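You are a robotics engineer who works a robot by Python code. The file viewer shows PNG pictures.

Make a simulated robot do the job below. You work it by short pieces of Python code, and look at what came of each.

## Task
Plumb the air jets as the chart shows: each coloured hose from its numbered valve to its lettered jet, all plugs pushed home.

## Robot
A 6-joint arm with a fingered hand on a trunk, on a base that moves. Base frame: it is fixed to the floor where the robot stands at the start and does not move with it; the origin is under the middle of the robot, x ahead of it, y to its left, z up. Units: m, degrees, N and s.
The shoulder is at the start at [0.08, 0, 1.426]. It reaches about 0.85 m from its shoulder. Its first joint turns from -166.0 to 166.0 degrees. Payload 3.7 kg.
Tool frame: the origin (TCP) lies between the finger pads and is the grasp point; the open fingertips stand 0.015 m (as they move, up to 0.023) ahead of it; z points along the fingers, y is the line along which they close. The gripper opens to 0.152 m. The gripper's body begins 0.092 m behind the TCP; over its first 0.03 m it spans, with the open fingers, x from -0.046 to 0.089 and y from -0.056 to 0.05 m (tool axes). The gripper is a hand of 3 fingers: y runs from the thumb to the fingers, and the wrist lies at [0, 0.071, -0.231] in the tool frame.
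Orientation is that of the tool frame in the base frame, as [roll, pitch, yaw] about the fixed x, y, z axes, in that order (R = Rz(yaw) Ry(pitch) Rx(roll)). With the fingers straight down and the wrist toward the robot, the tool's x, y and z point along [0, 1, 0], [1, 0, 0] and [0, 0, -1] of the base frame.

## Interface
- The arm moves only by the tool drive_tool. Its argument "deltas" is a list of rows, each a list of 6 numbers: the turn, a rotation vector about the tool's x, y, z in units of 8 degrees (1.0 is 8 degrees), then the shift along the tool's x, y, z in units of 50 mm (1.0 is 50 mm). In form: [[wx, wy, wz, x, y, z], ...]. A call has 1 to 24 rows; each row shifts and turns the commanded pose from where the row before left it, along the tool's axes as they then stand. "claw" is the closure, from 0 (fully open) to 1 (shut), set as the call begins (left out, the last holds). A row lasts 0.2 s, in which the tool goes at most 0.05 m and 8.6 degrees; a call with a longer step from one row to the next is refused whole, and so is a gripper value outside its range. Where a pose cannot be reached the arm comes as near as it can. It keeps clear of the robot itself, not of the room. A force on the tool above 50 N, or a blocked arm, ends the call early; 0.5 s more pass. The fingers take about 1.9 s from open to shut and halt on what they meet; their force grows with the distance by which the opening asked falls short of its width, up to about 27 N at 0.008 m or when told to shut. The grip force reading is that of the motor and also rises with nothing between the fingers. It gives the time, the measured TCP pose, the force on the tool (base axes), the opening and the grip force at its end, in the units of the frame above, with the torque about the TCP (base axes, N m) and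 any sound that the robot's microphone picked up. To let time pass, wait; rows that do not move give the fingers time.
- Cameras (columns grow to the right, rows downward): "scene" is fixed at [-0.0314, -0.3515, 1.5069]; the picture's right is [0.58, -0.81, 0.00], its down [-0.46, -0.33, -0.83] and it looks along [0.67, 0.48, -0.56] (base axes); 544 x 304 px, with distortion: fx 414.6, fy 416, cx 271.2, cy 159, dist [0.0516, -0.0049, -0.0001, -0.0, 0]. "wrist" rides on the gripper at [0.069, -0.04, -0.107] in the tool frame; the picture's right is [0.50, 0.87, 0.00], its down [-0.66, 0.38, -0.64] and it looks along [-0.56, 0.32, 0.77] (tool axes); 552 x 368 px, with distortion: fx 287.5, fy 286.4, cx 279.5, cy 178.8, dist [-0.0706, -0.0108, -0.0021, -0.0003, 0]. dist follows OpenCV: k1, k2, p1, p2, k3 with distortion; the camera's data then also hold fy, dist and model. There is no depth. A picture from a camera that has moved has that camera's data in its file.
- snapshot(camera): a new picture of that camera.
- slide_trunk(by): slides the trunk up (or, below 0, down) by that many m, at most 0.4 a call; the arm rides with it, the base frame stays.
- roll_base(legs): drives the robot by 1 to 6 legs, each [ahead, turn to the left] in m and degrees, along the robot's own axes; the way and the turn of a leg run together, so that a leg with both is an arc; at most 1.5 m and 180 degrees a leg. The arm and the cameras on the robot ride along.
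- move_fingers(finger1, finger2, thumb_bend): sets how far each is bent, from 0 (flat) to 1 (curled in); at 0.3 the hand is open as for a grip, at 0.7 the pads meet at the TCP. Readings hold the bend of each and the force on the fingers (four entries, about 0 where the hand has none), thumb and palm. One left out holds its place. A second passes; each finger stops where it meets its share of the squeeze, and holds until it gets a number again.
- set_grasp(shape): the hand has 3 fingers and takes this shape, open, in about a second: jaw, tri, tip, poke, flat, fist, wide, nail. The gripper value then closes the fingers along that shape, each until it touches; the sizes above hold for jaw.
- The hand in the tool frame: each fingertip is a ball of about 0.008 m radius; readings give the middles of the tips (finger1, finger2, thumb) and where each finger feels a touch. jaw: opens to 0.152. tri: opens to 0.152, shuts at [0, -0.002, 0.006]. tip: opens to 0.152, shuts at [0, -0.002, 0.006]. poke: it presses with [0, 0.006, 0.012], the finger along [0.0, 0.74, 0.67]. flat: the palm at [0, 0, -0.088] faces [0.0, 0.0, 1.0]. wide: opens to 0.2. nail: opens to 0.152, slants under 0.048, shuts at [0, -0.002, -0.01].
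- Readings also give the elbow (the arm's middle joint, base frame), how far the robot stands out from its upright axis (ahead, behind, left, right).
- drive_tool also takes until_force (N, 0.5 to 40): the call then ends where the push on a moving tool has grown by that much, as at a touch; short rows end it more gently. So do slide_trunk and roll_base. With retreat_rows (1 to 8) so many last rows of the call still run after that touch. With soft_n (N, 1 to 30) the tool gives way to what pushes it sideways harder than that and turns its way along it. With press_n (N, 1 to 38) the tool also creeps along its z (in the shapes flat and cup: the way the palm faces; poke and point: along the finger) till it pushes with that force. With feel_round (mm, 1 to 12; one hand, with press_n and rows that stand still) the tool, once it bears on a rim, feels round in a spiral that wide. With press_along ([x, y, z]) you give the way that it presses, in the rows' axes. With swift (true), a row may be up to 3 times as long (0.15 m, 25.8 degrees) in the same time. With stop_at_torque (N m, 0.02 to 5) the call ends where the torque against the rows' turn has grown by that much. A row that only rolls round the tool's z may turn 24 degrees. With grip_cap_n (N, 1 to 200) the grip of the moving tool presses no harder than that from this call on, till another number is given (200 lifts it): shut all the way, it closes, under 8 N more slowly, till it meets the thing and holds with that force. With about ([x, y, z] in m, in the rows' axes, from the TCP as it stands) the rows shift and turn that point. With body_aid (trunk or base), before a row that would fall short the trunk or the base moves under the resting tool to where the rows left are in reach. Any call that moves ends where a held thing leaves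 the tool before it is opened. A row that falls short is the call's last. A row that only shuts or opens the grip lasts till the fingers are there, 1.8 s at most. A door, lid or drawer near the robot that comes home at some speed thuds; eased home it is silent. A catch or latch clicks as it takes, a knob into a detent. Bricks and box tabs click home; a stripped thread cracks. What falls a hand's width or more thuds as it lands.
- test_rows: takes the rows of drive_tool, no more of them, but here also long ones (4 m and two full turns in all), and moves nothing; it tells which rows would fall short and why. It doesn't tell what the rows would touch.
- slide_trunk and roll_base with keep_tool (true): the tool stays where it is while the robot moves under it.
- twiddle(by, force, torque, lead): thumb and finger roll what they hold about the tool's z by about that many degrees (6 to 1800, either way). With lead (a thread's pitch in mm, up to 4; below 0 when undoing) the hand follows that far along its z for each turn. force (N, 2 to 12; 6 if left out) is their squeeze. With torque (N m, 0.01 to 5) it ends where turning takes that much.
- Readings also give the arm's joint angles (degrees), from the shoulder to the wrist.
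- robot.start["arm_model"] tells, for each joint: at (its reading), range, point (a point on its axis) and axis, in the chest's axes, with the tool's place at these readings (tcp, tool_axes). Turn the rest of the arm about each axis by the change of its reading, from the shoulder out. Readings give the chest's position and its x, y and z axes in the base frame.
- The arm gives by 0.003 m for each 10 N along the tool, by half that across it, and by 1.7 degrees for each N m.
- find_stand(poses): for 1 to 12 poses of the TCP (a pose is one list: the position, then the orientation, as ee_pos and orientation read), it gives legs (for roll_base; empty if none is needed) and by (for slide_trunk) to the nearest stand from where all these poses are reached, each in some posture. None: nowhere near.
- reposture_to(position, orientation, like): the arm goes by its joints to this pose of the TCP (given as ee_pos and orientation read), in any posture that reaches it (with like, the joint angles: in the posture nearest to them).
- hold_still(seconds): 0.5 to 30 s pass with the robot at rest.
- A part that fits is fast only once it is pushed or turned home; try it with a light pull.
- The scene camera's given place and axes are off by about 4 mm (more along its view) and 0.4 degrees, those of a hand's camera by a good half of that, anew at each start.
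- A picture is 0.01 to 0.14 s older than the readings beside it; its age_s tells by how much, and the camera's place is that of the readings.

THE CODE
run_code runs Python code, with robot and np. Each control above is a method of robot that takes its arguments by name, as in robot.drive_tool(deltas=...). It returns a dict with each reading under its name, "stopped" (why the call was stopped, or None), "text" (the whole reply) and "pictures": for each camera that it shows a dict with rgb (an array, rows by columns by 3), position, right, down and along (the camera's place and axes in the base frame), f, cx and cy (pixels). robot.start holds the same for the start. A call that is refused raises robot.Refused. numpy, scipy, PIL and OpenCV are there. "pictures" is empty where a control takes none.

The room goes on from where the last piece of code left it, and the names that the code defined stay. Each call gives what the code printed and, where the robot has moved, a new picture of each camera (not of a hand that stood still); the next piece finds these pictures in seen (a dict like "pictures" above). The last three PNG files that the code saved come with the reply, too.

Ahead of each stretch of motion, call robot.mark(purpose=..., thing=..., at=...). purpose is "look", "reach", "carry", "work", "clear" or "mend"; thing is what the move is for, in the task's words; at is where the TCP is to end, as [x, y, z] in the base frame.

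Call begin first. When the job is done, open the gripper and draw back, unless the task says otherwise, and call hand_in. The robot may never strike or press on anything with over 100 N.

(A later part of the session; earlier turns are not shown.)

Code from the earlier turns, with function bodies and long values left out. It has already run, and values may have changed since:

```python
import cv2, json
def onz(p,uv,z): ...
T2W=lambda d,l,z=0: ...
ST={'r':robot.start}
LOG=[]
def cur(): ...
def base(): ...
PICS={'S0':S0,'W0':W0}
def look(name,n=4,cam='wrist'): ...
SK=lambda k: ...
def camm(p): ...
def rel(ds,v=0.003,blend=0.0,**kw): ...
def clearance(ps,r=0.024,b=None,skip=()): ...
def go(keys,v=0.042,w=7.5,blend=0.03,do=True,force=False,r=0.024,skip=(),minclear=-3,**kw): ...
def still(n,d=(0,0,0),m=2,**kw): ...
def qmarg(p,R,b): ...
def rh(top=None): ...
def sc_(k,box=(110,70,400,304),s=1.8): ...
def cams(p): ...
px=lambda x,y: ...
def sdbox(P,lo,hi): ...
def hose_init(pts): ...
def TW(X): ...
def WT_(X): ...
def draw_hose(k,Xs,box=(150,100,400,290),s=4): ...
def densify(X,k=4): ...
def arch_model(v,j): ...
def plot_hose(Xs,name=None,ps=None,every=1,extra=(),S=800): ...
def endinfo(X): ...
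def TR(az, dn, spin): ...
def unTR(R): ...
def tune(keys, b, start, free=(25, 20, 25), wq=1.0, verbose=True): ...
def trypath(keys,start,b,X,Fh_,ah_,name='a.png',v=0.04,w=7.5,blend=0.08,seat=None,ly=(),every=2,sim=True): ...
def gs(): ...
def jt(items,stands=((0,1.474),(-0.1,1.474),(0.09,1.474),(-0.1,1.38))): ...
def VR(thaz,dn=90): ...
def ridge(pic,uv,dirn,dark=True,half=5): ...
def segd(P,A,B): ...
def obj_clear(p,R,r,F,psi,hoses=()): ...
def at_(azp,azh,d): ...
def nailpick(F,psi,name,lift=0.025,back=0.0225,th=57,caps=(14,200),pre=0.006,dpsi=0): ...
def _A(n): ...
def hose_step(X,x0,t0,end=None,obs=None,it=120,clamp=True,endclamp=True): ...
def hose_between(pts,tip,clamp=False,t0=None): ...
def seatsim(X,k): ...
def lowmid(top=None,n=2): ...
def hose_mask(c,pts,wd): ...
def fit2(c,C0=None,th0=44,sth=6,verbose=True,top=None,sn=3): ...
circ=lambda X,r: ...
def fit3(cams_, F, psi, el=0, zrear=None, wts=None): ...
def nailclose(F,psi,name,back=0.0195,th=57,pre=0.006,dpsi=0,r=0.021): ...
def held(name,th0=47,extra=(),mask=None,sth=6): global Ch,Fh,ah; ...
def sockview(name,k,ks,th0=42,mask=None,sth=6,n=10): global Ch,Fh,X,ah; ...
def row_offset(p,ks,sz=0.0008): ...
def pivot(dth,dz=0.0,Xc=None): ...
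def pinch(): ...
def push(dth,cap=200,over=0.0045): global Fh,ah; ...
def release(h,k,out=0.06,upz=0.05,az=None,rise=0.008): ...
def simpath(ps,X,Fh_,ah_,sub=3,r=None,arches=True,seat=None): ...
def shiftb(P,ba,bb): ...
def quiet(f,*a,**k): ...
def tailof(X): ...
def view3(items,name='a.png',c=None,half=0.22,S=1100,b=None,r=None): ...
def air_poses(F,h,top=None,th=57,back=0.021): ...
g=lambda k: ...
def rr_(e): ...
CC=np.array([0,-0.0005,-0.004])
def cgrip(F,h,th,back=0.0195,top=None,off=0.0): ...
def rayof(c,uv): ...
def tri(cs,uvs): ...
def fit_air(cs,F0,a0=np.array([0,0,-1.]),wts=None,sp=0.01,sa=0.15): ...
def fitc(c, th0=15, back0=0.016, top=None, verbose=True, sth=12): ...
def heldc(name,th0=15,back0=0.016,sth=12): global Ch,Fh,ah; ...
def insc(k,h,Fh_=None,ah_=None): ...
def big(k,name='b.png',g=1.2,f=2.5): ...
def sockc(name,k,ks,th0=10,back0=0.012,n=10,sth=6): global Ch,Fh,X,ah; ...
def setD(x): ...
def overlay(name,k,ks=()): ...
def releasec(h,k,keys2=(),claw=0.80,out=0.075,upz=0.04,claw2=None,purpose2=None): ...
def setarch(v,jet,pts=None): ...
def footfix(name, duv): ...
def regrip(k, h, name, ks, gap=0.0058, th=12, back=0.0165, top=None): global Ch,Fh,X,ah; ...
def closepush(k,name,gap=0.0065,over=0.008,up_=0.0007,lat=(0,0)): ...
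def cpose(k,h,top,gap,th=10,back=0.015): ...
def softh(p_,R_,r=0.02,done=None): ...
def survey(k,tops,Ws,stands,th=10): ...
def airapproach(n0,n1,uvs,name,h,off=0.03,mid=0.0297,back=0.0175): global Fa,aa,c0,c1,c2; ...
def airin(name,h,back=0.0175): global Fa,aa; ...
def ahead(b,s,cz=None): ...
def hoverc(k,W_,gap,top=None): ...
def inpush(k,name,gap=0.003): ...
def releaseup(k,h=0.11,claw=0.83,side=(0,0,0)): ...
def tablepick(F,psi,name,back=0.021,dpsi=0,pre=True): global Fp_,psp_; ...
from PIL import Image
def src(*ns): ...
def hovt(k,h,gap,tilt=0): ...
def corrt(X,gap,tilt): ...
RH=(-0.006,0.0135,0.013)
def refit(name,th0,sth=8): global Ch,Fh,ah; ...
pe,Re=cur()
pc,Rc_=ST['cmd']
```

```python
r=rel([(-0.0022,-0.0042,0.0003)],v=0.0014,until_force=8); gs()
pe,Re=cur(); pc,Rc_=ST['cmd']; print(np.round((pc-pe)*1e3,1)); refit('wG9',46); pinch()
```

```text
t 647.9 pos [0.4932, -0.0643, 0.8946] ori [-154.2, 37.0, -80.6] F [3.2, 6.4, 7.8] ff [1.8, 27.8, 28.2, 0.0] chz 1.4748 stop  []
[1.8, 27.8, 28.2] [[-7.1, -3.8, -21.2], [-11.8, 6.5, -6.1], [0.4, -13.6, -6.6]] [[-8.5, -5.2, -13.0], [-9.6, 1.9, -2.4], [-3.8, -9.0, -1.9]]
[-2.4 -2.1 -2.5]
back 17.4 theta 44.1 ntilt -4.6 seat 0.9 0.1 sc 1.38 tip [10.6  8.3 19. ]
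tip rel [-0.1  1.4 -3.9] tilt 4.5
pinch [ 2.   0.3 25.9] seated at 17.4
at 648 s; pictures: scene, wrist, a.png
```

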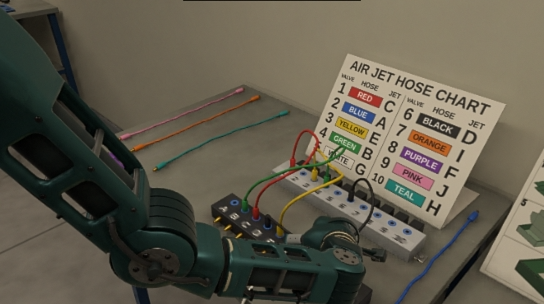

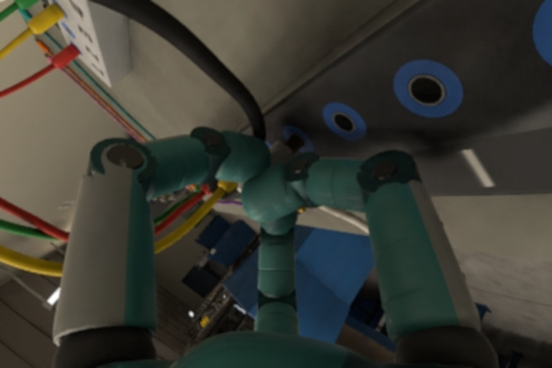

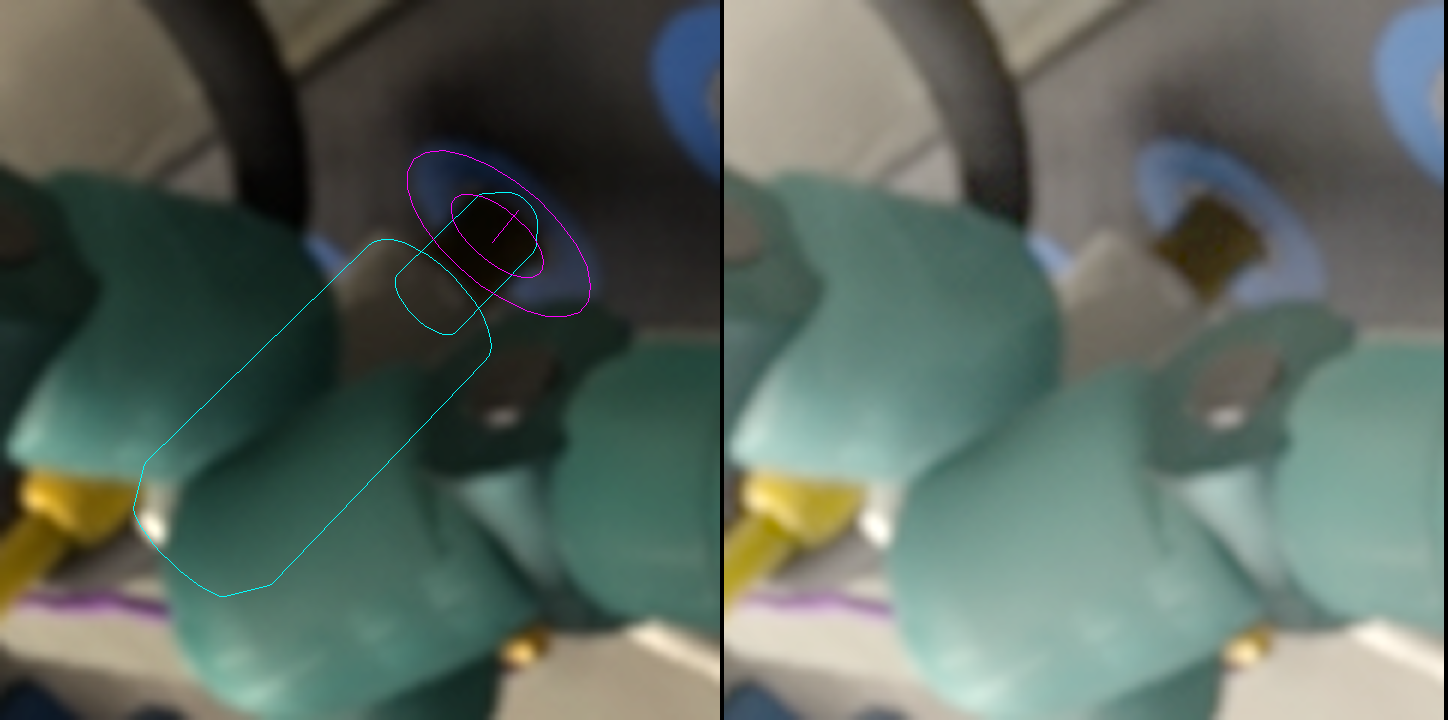

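```python
r=rel([(0.0008,0.002,-0.0004),(0.0008,0.002,-0.002)],v=0.0014); gs()
pe,Re=cur(); pc,Rc_=ST['cmd']; print(np.round((pc-pe)*1e3,1)); look('wG10',8); overlay('wG10','G'); pinch(); print(clearance([cur()],RH))
```

```text
t 648.8 pos [0.4943, -0.0628, 0.8925] ori [-154.1, 36.9, -80.5] F [3.5, 3.4, 9.4] ff [1.3, 26.7, 28.5, 0.0] chz 1.4748 stop  []
[1.3, 26.7, 28.5] [[-7.1, -3.8, -21.2], [-11.8, 6.5, -6.1], [0.4, -13.6, -6.6]] [[-8.7, -4.7, -13.0], [-10.1, 1.6, -1.5], [-4.0, -8.3, -1.9]]
[-2.7 -1.6 -2.4]
tip rel [ 1.   2.9 -6. ] tilt 4.4
pinch [ 3.1  1.8 23.8] seated at 17.4
{'table': (39, 'f1'), 'jets': (3, 'f1')}
at 649 s; pictures: scene, wrist, a.png
```

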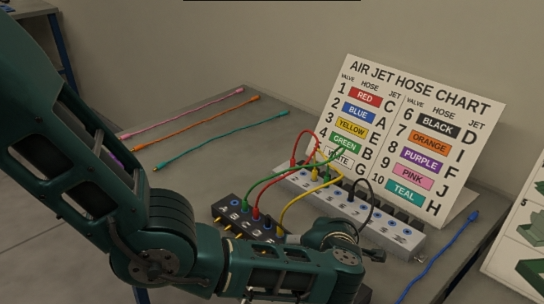

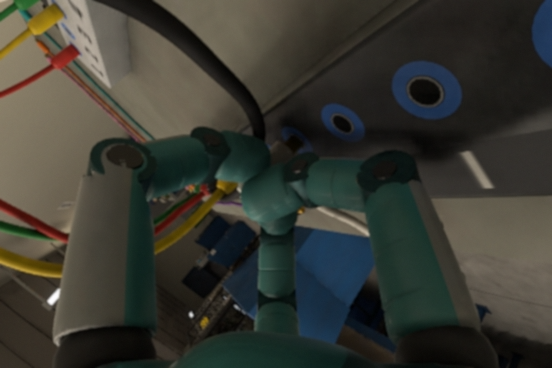

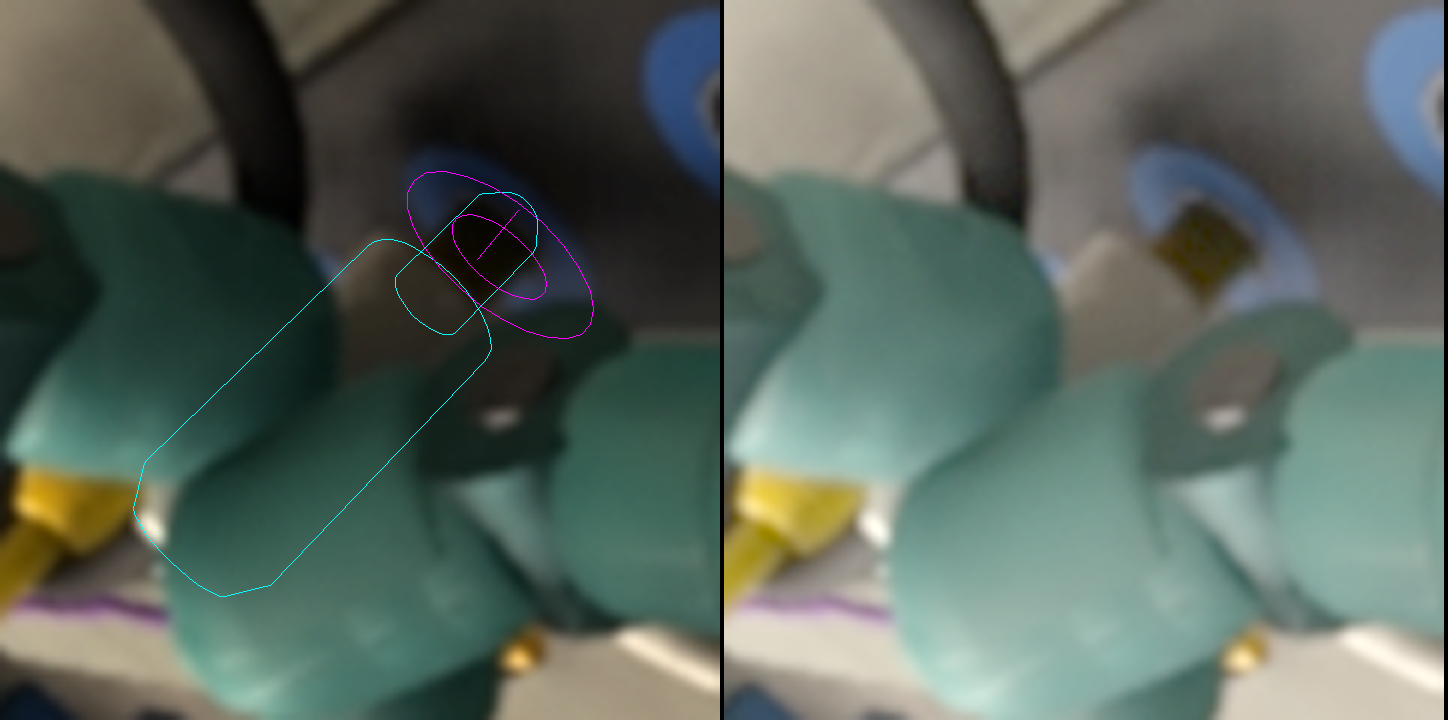

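```python
r=rel([(0.0022,0.0016,0.0),(0.0022,0.0016,-0.0008)],v=0.0014); gs()
pe,Re=cur(); pc,Rc_=ST['cmd']; print(np.round((pc-pe)*1e3,1)); c=camm(look('wG11',8)); x2,v=row_offset(c,['G','H','I']); print(np.round(x2*1e3,1)); overlay('wG11','G'); pinch()
```

```text
t 649.5 pos [0.4938, -0.0622, 0.894] ori [-154.2, 36.8, -80.5] F [-0.9, 1.3, 9.6] ff [1.0, 26.4, 27.0, 0.0] chz 1.4744 stop  []
[1.0, 26.4, 27.0] [[-7.1, -3.8, -21.2], [-11.8, 6.5, -6.1], [0.0, -12.9, -6.1]] [[-10.0, -4.6, -13.1], [-9.9, 1.8, -2.1], [-2.9, -9.0, -3.0]]
[ 0.  -0.6 -4.7]
[0.6 0.9 0.5]
tip rel [ 0.5  3.4 -4.6] tilt 4.4
pinch [ 2.6  2.4 25.3] seated at 17.4
at 650 s; pictures: scene, wrist, a.png
```

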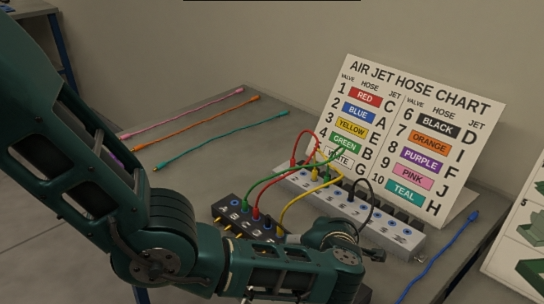

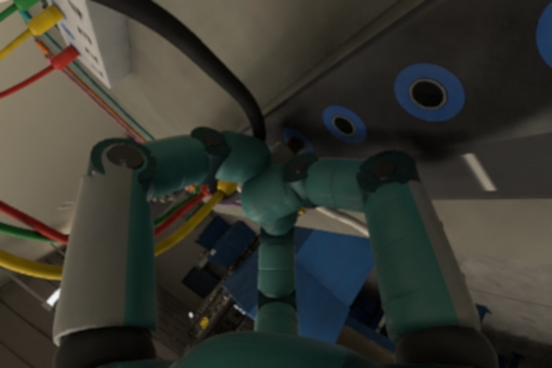

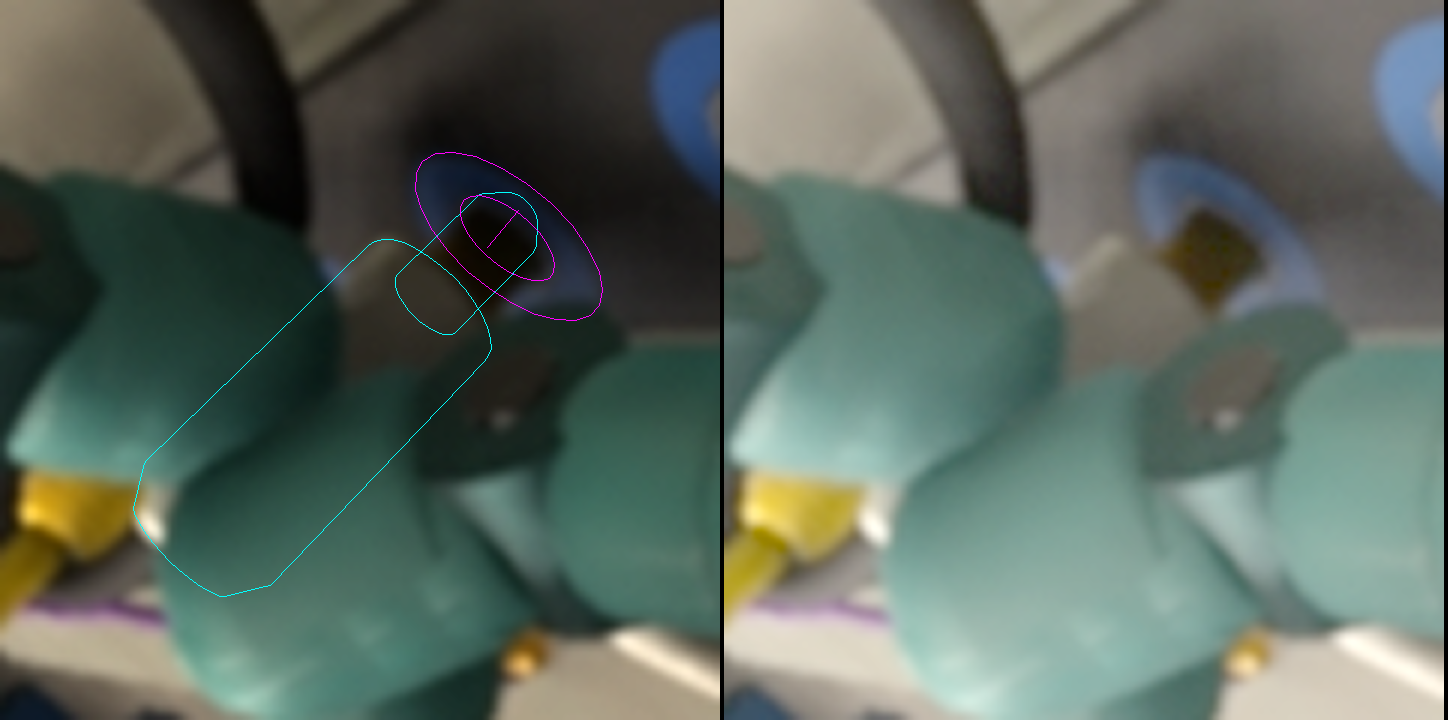

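```python
X=SK('G')+x2*[1,1,0.5]
Q=cgrip(X+[0,0,0.0068],252,12,0.0165)[:2]; print(qmarg(*Q,base()),clearance([Q],0.02),softh(*Q))
regrip('G',252,'wG12',['G','H','I'],gap=0.0068)
```

```text
(np.float64(25.32568249750039), array([ 61.6945,  12.2935,  77.6857,  33.8792, -55.2732, 144.5687])) {'jets': (17, 'f1'), 'plugs': (39, 'f2')} 6:th4
t 650.4 pos [0.496, -0.06, 0.8972] ori [-154.4, 36.3, -80.8] F [0.6, 0.6, 8.9] ff [8.6, 0.1, 0.0, 0.0] chz 1.4747 stop  []
rows 9 margin 27 maxstep 7 minJ6 55 end [ 62.  12.  78.  34. -55. 145.] | every row is in reach | {'table': (27, 'f1'), 'jets': (-9, 'f1'), 'plugs': (39, 'f2')}
Traceback (most recent call last):
  File "code360", line 3, in <module>
    regrip('G',252,'wG12',['G','H','I'],gap=0.0068)
    ~~~~~~^^^^^^^^^^^^^^^^^^^^^^^^^^^^^^^^^^^^^^^^^
  File "code314", line 6, in regrip
    go([(pt,R_)],v=0.005,w=5,r=0.02,minclear=-8); gs()
    ~~^^^^^^^^^^^^^^^^^^^^^^^^^^^^^^^^^^^^^^^^^^
  File "code69", line 34, in go
    if not force and (not t.startswith('every') or any(x[0]<minclear for x in cl.values())): raise RuntimeError('path not safe')
                                                                                             ^^^^^^^^^^^^^^^^^^^^^^^^^^^^^^^^^^^
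RuntimeError: path not safe
at 650 s; pictures: scene, wrist
```

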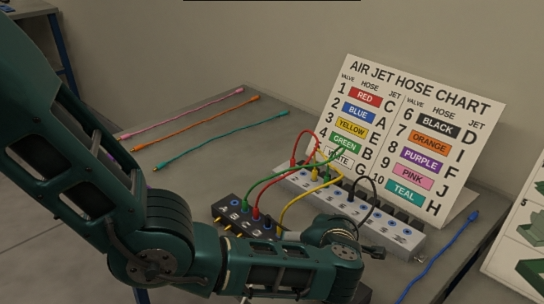

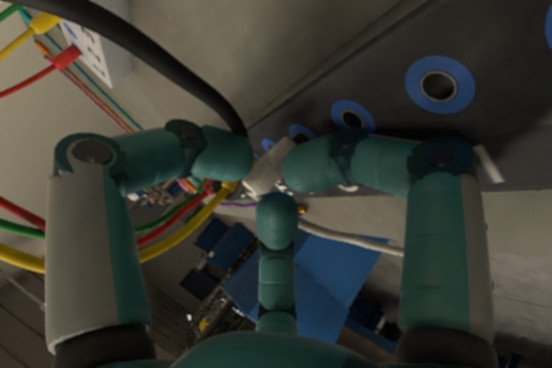

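```python
pt,R_,Fq,aq=cgrip(X+[0,0,0.0068],252,12,0.0165)
go([(pt,R_)],v=0.005,w=5,r=0.02,minclear=-12); gs()
Fh,ah,Ch=Fq,aq,CC.copy(); c=camm(look('wG12',8)); x,v=row_offset(c,['G','H','I']); X=SK('G')+x; print('row',np.round(x*1e3,1),round(v,2)); overlay('wG12','G')
```

```text
rows 9 margin 27 maxstep 7 minJ6 55 end [ 62.  12.  78.  34. -55. 145.] | every row is in reach | {'table': (27, 'f1'), 'jets': (-9, 'f1'), 'plugs': (39, 'f2')}
t 654.0 pos [0.4947, -0.0613, 0.8966] ori [-175.5, 7.9, -87.2] F [-1.1, -2.2, 3.8] ff [0.1, 0.5, 0.0, 0.1] chz 1.4746 stop  []
[0.1, 0.5, 0.0] [[16.8, 10.4, -9.6], [-16.4, 9.6, -9.8], [0.3, -19.6, -11.0]] [[0.0, 0.0, 0.0], [-11.6, 2.5, -10.9], [0.0, 0.0, 0.0]]
row [0.8 1.4 0.1] 1.17
tip rel [ 0.5 -1.9 -3.9] tilt 2.9
at 654 s; pictures: scene, wrist, a.png
```

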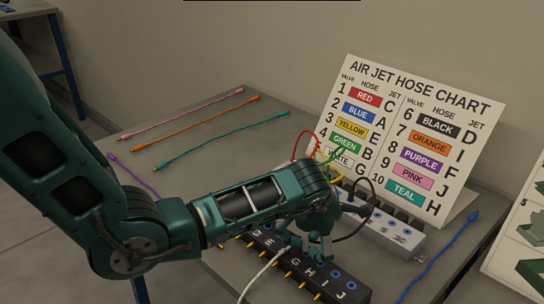

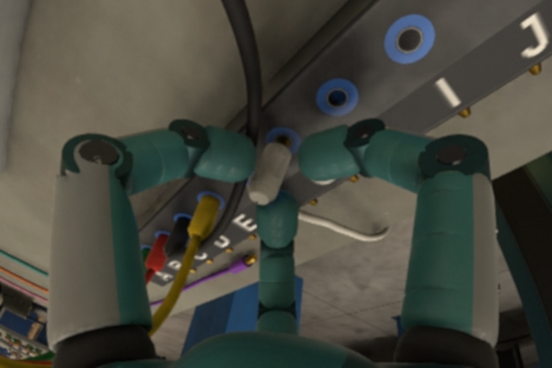

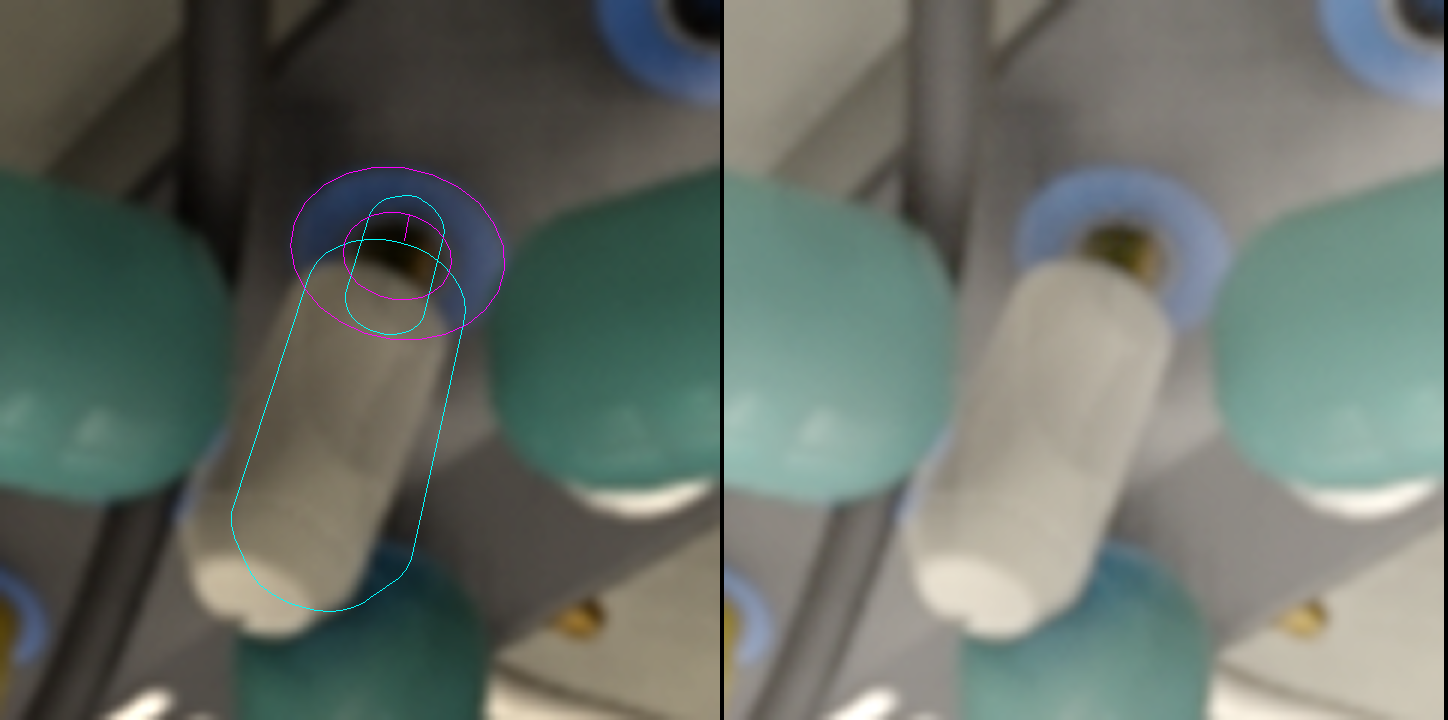

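```python
ok=closepush('G','wG13',gap=0.0085,over=0.007,up_=0.0); print(ok)
```

```text
t 657.6 pos [0.494, -0.0604, 0.8955] ori [-175.9, 7.8, -87.2] F [0.2, -1.2, 1.6] ff [2.6, 0.1, 2.8, 0.0] chz 1.4745 stop  ['mean force: [-1.32, -1.56, 2.81]']
[2.6, 0.1, 2.8] [[3.8, 3.5, -9.2], [-16.4, 9.6, -9.8], [-0.2, -14.9, -10.1]] [[-1.2, 0.0, -1.8], [0.0, 0.0, 0.0], [-5.3, -9.3, -2.5]]
t 659.3 pos [0.4935, -0.059, 0.8877] ori [-175.9, 7.9, -87.1] F [-1.2, 0.0, 1.3] ff [0.0, 0.0, 0.0, 0.0] chz 1.4743 stop stopped in row 6: the held thing left the tool; the commande ['heard: thud']
[0.0, 0.0, 0.0] [[0.4, -0.7, -10.8], [-12.0, 6.8, -8.3], [0.1, -12.5, -6.9]] []
False
tip rel [ -0.9   0.3 -12.8] tilt 3.1
False
at 659 s; pictures: scene, wrist, a.png
```

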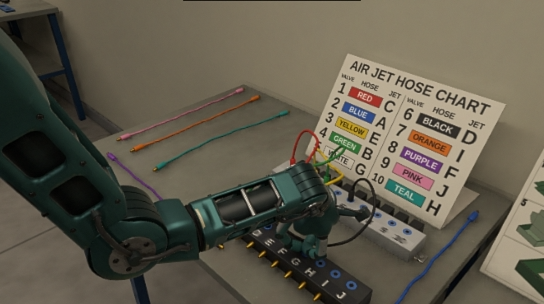

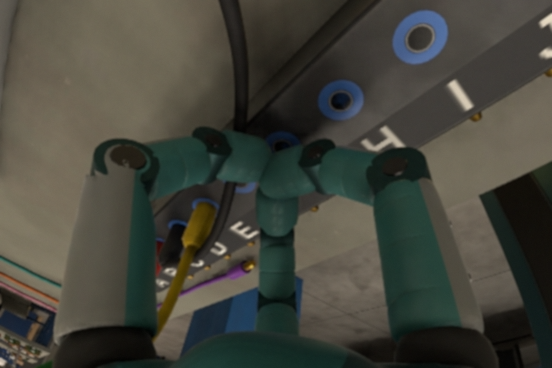

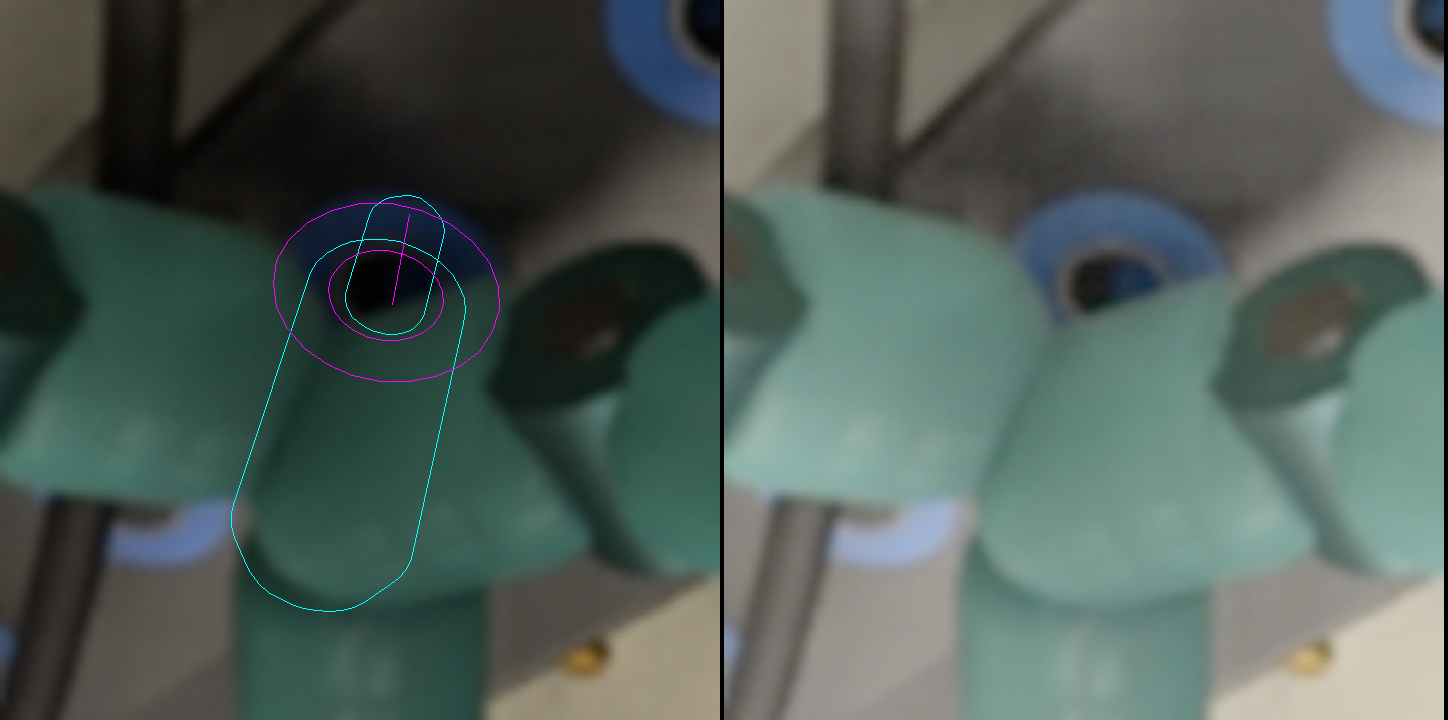

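```python
look('m_s0',cam='scene'); big('m_s0','b.png',g=1.5); big('wG13','a.png',g=1.5); print(LOG[-1]['text']); print(LOG[-2]['text'])
```

```text
time_s: 659.3
ee_pos: [0.4935, -0.059, 0.8877]
orientation: [-175.9, 7.9, -87.1]
force: [-1.2, 0.0, 1.3]
wrist_torque: [-0.01, 0.0, 0.01]
grip_width: 0.0002
finger_force: 0.0
shape: nail
bend: [0.78, 0.72, 0.61]
finger forces: [0.0, 0.0, 0.0, 0.1, 0.0, 0.0]
fingertips: [[0.0004, -0.0007, -0.0108], [-0.012, 0.0068, -0.0083], [0.0001, -0.0125, -0.0069]]
joint angles: [59.6, 12.2, 0.0, 77.0, 29.5, -54.0, 146.8]
elbow: [0.1701, 0.0113, 1.148]
joints allow a turn about the tool's z of: [10.0, -110.0]
trunk travel left (down, up): [-0.835, 0.005]
robot x, y, heading: [0.0069, 0.0087, 35.9]
stands out: [0.413, 0.268, 0.304, 0.458]
chest position: [0.0055, 0.0072, 1.4743]
chest axes: [[0.81, 0.5864, 0.0002], [-0.5864, 0.81, -0.0001], [-0.0002, -0.0001, 1.0]]
heard: thud
stopped in row 6: the held thing left the tool; the commanded pose is now the measured one
time_s: 657.6
ee_pos: [0.494, -0.0604, 0.8955]
orientation: [-175.9, 7.8, -87.2]
force: [0.2, -1.2, 1.6]
mean force: [-1.32, -1.56, 2.81]
wrist_torque: [0.03, 0.01, -0.01]
grip_width: 0.0105
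finger_force: 5.4
shape: nail
bend: [0.76, 0.71, 0.58]
finger forces: [2.6, 0.1, 0.0, 0.0, 2.8, 0.0]
fingertips: [[0.0038, 0.0035, -0.0092], [-0.0164, 0.0096, -0.0098], [-0.0002, -0.0149, -0.0101]]
touch: [[-0.0012, 0.0, -0.0018], -, [-0.0053, -0.0093, -0.0025]]
joint angles: [59.6, 12.3, 0.0, 78.9, 28.8, -55.6, 147.9]
elbow: [0.1704, 0.0099, 1.1494]
joints allow a turn about the tool's z of: [10.0, -120.0]
trunk travel left (down, up): [-0.835, 0.005]
robot x, y, heading: [0.0069, 0.0087, 35.9]
stands out: [0.416, 0.268, 0.304, 0.459]
chest position: [0.0057, 0.0074, 1.4745]
chest axes: [[0.8101, 0.5862, 0.0009], [-0.5862, 0.8101, 0.0001], [-0.0007, -0.0006, 1.0]]
at 661 s; pictures: b.png, a.png
```

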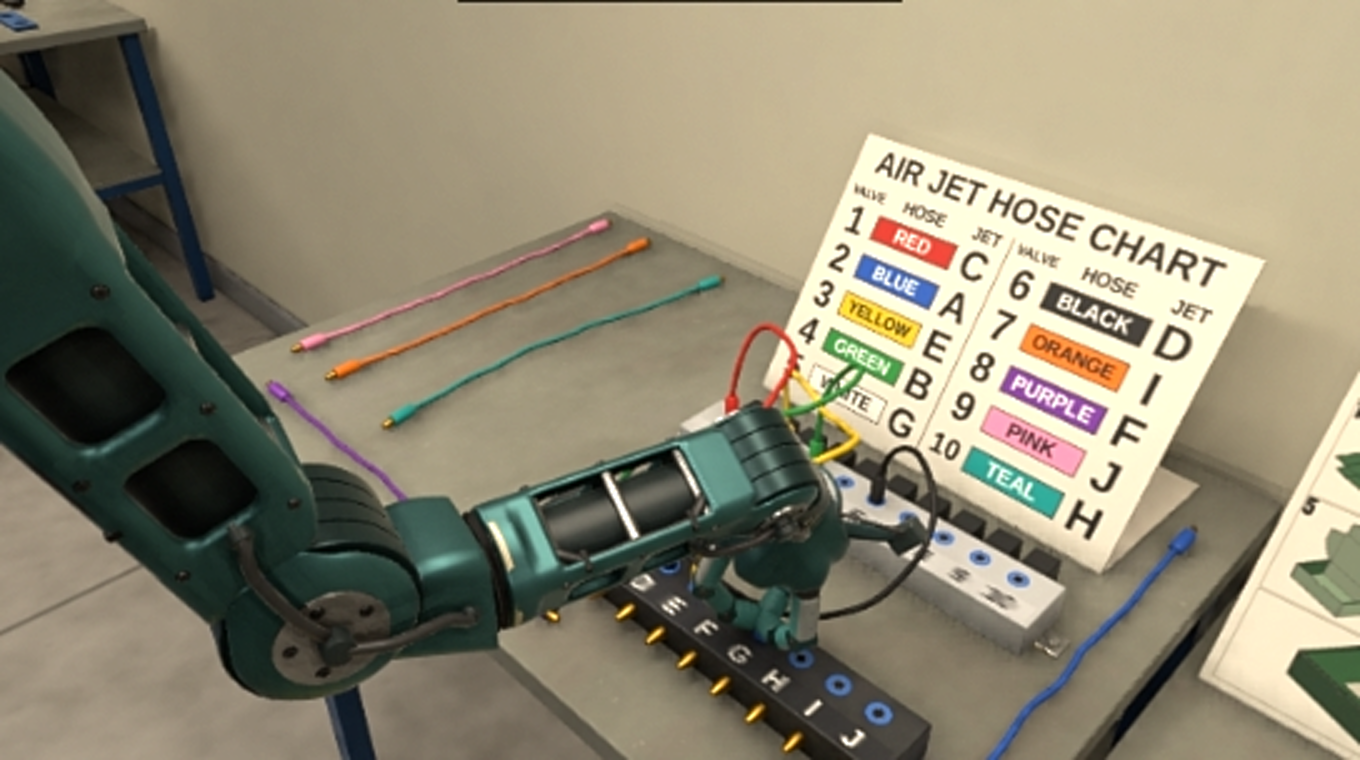

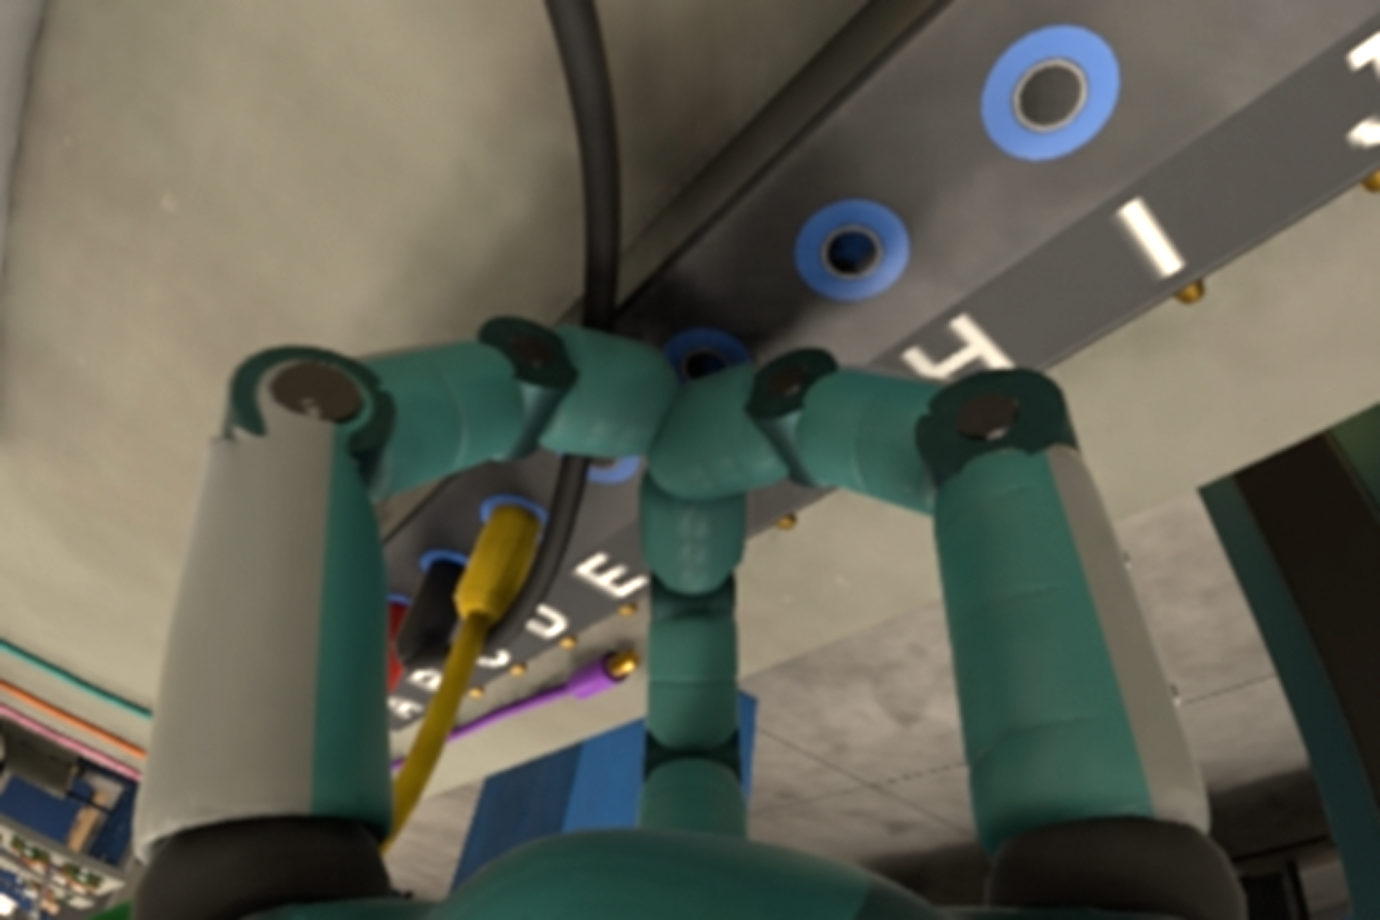

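```python
b=base(); ST['cmd']=cur(); print(np.round(unTR(cur()[1])))
for P in [((0.46,0.02,0.97),70,75,55),((0.36,0.02,0.98),70,75,55),((0.33,0.0,0.98),70,70,50),((0.33,-0.05,0.98),60,70,50)]:
    p_,R_=T2W(*P[0]),TR(*P[1:]); m,q=qmarg(p_,R_,b); print(P,round(m),np.round(q) if q is not None else None, np.round(WT_(p_+R_@[0.069,-0.04,-0.107]),3),np.round(WT_(R_@[-0.56,0.32,0.77]),2))
```

```text
[75. 81. 63.]
((0.46, 0.02, 0.97), 70, 75, 55) 21 [ 66.   6. 101.  36. -72. 149.] [ 0.507 -0.061  1.065] [-0.39  0.64 -0.67]
((0.36, 0.02, 0.98), 70, 75, 55) 16 [ 74.  -8. 119.  40. -80. 145.] [ 0.407 -0.061  1.075] [-0.39  0.64 -0.67]
((0.33, 0.0, 0.98), 70, 70, 50) 18 [ 88.  -9. 118.  52. -89. 132.] [ 0.379 -0.084  1.071] [-0.41  0.65 -0.65]
((0.33, -0.05, 0.98), 60, 70, 50) 19 [ 95.  -7. 116.  51. -87. 134.] [ 0.364 -0.141  1.071] [-0.29  0.71 -0.65]
at 661 s; pictures: none, as the robot has not moved
```

```python
CAMP=np.array([0.069,-0.04,-0.107]); CAX=np.array([[0.50,0.87,0],[-0.66,0.38,-0.64],[-0.56,0.32,0.77]])
def uvof(p,R,P):
    d=(np.atleast_2d(P)-(p+R@CAMP))@R@CAX.T; return np.stack([279.5+287*d[:,0]/d[:,2],178.8+287*d[:,1]/d[:,2]],1),d[:,2]
tg=T2W(0.28,0.03,0.1); out=[]
for d_ in (0.27,0.31):
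  for l_ in (-0.1,0.0,0.1):
    for az in range(-180,180,30):
      for dn in (45,60,75,88):
        for sp in range(-180,180,30):
            p_,R_=T2W(d_,l_,0.96),TR(az,dn,sp); uv,z=uvof(p_,R_,tg)
            if z[0]<0 or abs(uv[0,0]-280)>110 or not 50<uv[0,1]<120: continue
            m,q=qmarg(p_,R_,b)
            if m>8: out.append((round(np.abs(q-np.array([60,12,77,30,-54,147])).max()),d_,l_,az,dn,sp,round(m),np.round(uv[0]),np.round(q)))
out.sort(key=lambda t:t[0])
for o in out[:15]: print(o)
```

```text
(42, 0.31, -0.1, 0, 75, 0, 21, array([328.,  69.]), array([ 99., -16., 119.,  44., -70., 124.]))
(43, 0.31, -0.1, -120, 75, -120, 15, array([207.,  71.]), array([ 73.,  -9., 120.,   6., -77., 148.]))
(43, 0.31, -0.1, -90, 75, -120, 17, array([186.,  59.]), array([ 82., -10., 120.,  25., -86., 113.]))
(44, 0.31, -0.1, -60, 75, -90, 18, array([216.,  85.]), array([ 88., -13., 121.,  34., -83., 105.]))
(44, 0.31, -0.1, 30, 75, 0, 18, array([310.,  56.]), array([104.,  -5., 110.,  56., -97., 103.]))
(45, 0.31, -0.1, -30, 75, -30, 19, array([301.,  94.]), array([ 92., -19., 122.,  36., -63., 126.]))
(46, 0.31, -0.1, -90, 75, -90, 14, array([235.,  95.]), array([ 76., -15., 123.,  10., -67., 144.]))
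(46, 0.31, -0.1, -60, 75, -60, 16, array([268., 103.]), array([ 83., -18., 123.,  21., -61., 135.]))
(48, 0.27, -0.1, -120, 75, -120, 15, array([195.,  65.]), array([ 79., -15., 125.,   9., -76., 142.]))
(48, 0.27, -0.1, -30, 75, -30, 22, array([291.,  88.]), array([102., -23., 125.,  42., -68., 116.]))
(48, 0.31, -0.1, -30, 75, -60, 20, array([250.,  92.]), array([ 96., -13., 119.,  45., -86.,  99.]))
(48, 0.31, -0.1, 0, 75, -30, 21, array([284.,  82.]), array([102., -10., 115.,  52., -92.,  99.]))
(48, 0.31, 0.0, 0, 75, -30, 15, array([311.,  67.]), array([ 83., -23., 125.,  47., -75., 109.]))
(49, 0.27, -0.1, -60, 75, -90, 21, array([208.,  74.]), array([ 97., -18., 125.,  37., -87.,  98.]))
(49, 0.27, -0.1, 0, 75, 0, 25, array([317.,  62.]), array([109., -19., 122.,  49., -77., 116.]))
at 661 s; pictures: none, as the robot has not moved
```

```python
pL=T2W(0.30,-0.10,0.96)
robot.mark(purpose='mend',thing='white hose, fallen from jet G',at=[float(x) for x in pL])
pe,Re=cur()
go([(pe+[0,0,0.045],Re),(T2W(0.43,-0.04,0.965),TR(40,80,30)),(pL,TR(-30,75,-30))],v=0.04,r=0.02,blend=0.03,claw=0.832,minclear=-6)
look('m_w1',6); big('m_w1','b.png',g=1.5,f=3)
```

```text
rows 9 margin 21 maxstep 9 minJ6 54 end [ 94. -20. 123.  37. -64. 124.] | every row is in reach | {'jets': (30, 'f1')}
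t 663.9 pos [0.2806, -0.149, 0.9621] ori [-167.0, -7.5, -100.5] F [1.3, -0.3, -0.4] ff [0.0, 0.0, 0.0, 0.0] chz 1.4754 stop  []
at 664 s; pictures: scene, wrist, b.png
```

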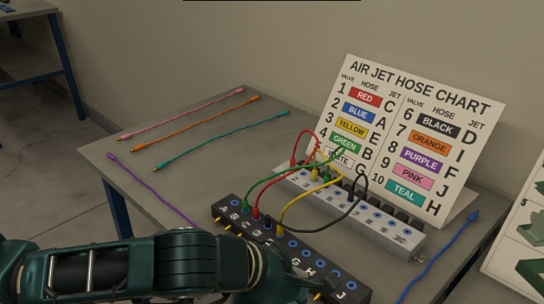

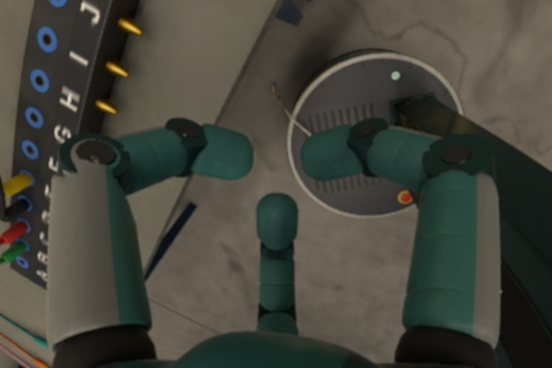

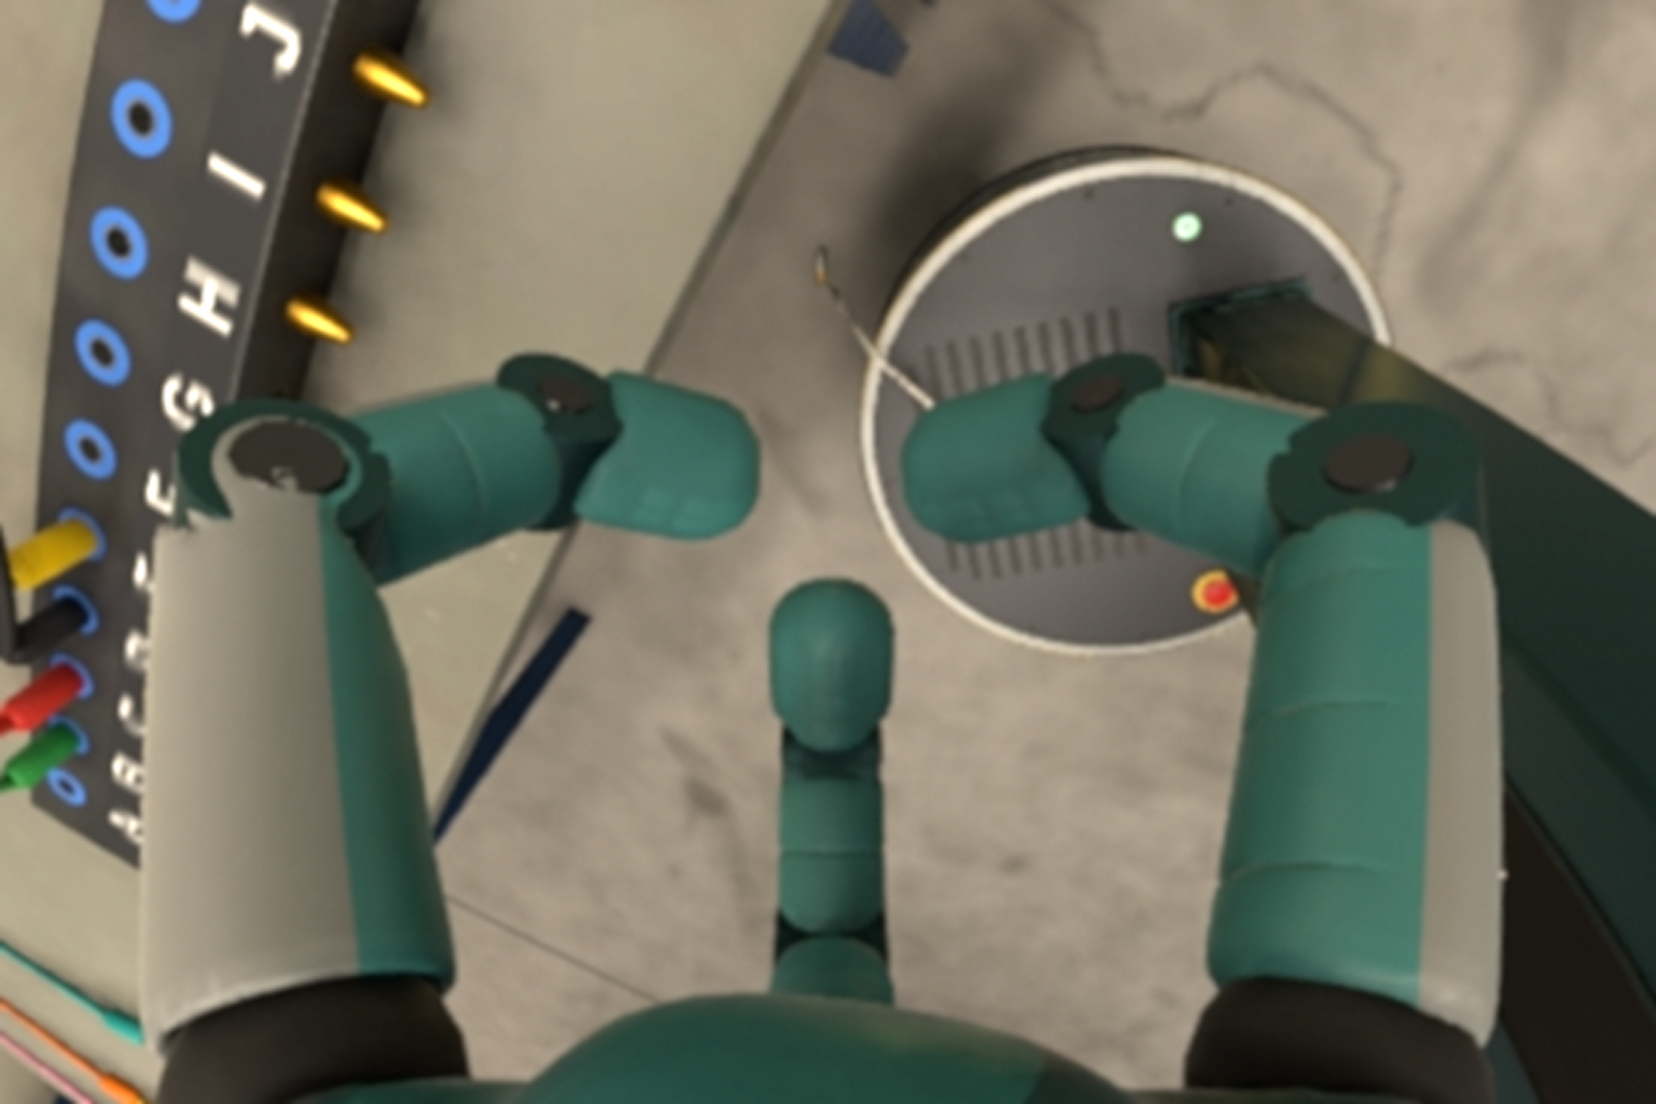

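```python
still(5,claw=0.45)
look('m_w2',10); c=camm(PICS['m_w2'])
im=np.clip(PICS['m_w2']['rgb'][30:230,240:480]*1.7,0,255).astype(np.uint8); Image.fromarray(cv2.resize(im,None,fx=6,fy=6,interpolation=cv2.INTER_CUBIC)).save('a.png')
bb=base(); print(bb)
for z_ in (0.15,0.2,0.25,0.3):
    pts=[onz(c,uv,z_) for uv in [(288.5,138),(383,53),(370,217),(460,105),(310,190),(315,80)]]; print(z_,np.round([np.hypot(p[0]-0.0069,p[1]-0.0087) for p in pts],3))
```

```text
t 665.8 pos [0.2804, -0.1486, 0.9621] ori [-167.0, -7.5, -100.5] F [-0.6, 0.5, -0.4] ff [0.0, 0.1, 0.1, 0.1] chz 1.4754 stop  ['mean force: [-0.1, -0.19, -0.11]']
(0.006, 0.0077, np.float64(35.90268200521502), 1.4754)
0.15 [0.268 0.258 0.324 0.292 0.285 0.256]
0.2 [0.262 0.26  0.289 0.275 0.264 0.26 ]
0.25 [0.258 0.263 0.255 0.259 0.245 0.265]
0.3 [0.255 0.266 0.22  0.244 0.227 0.27 ]
at 666 s; pictures: scene, wrist, a.png
```

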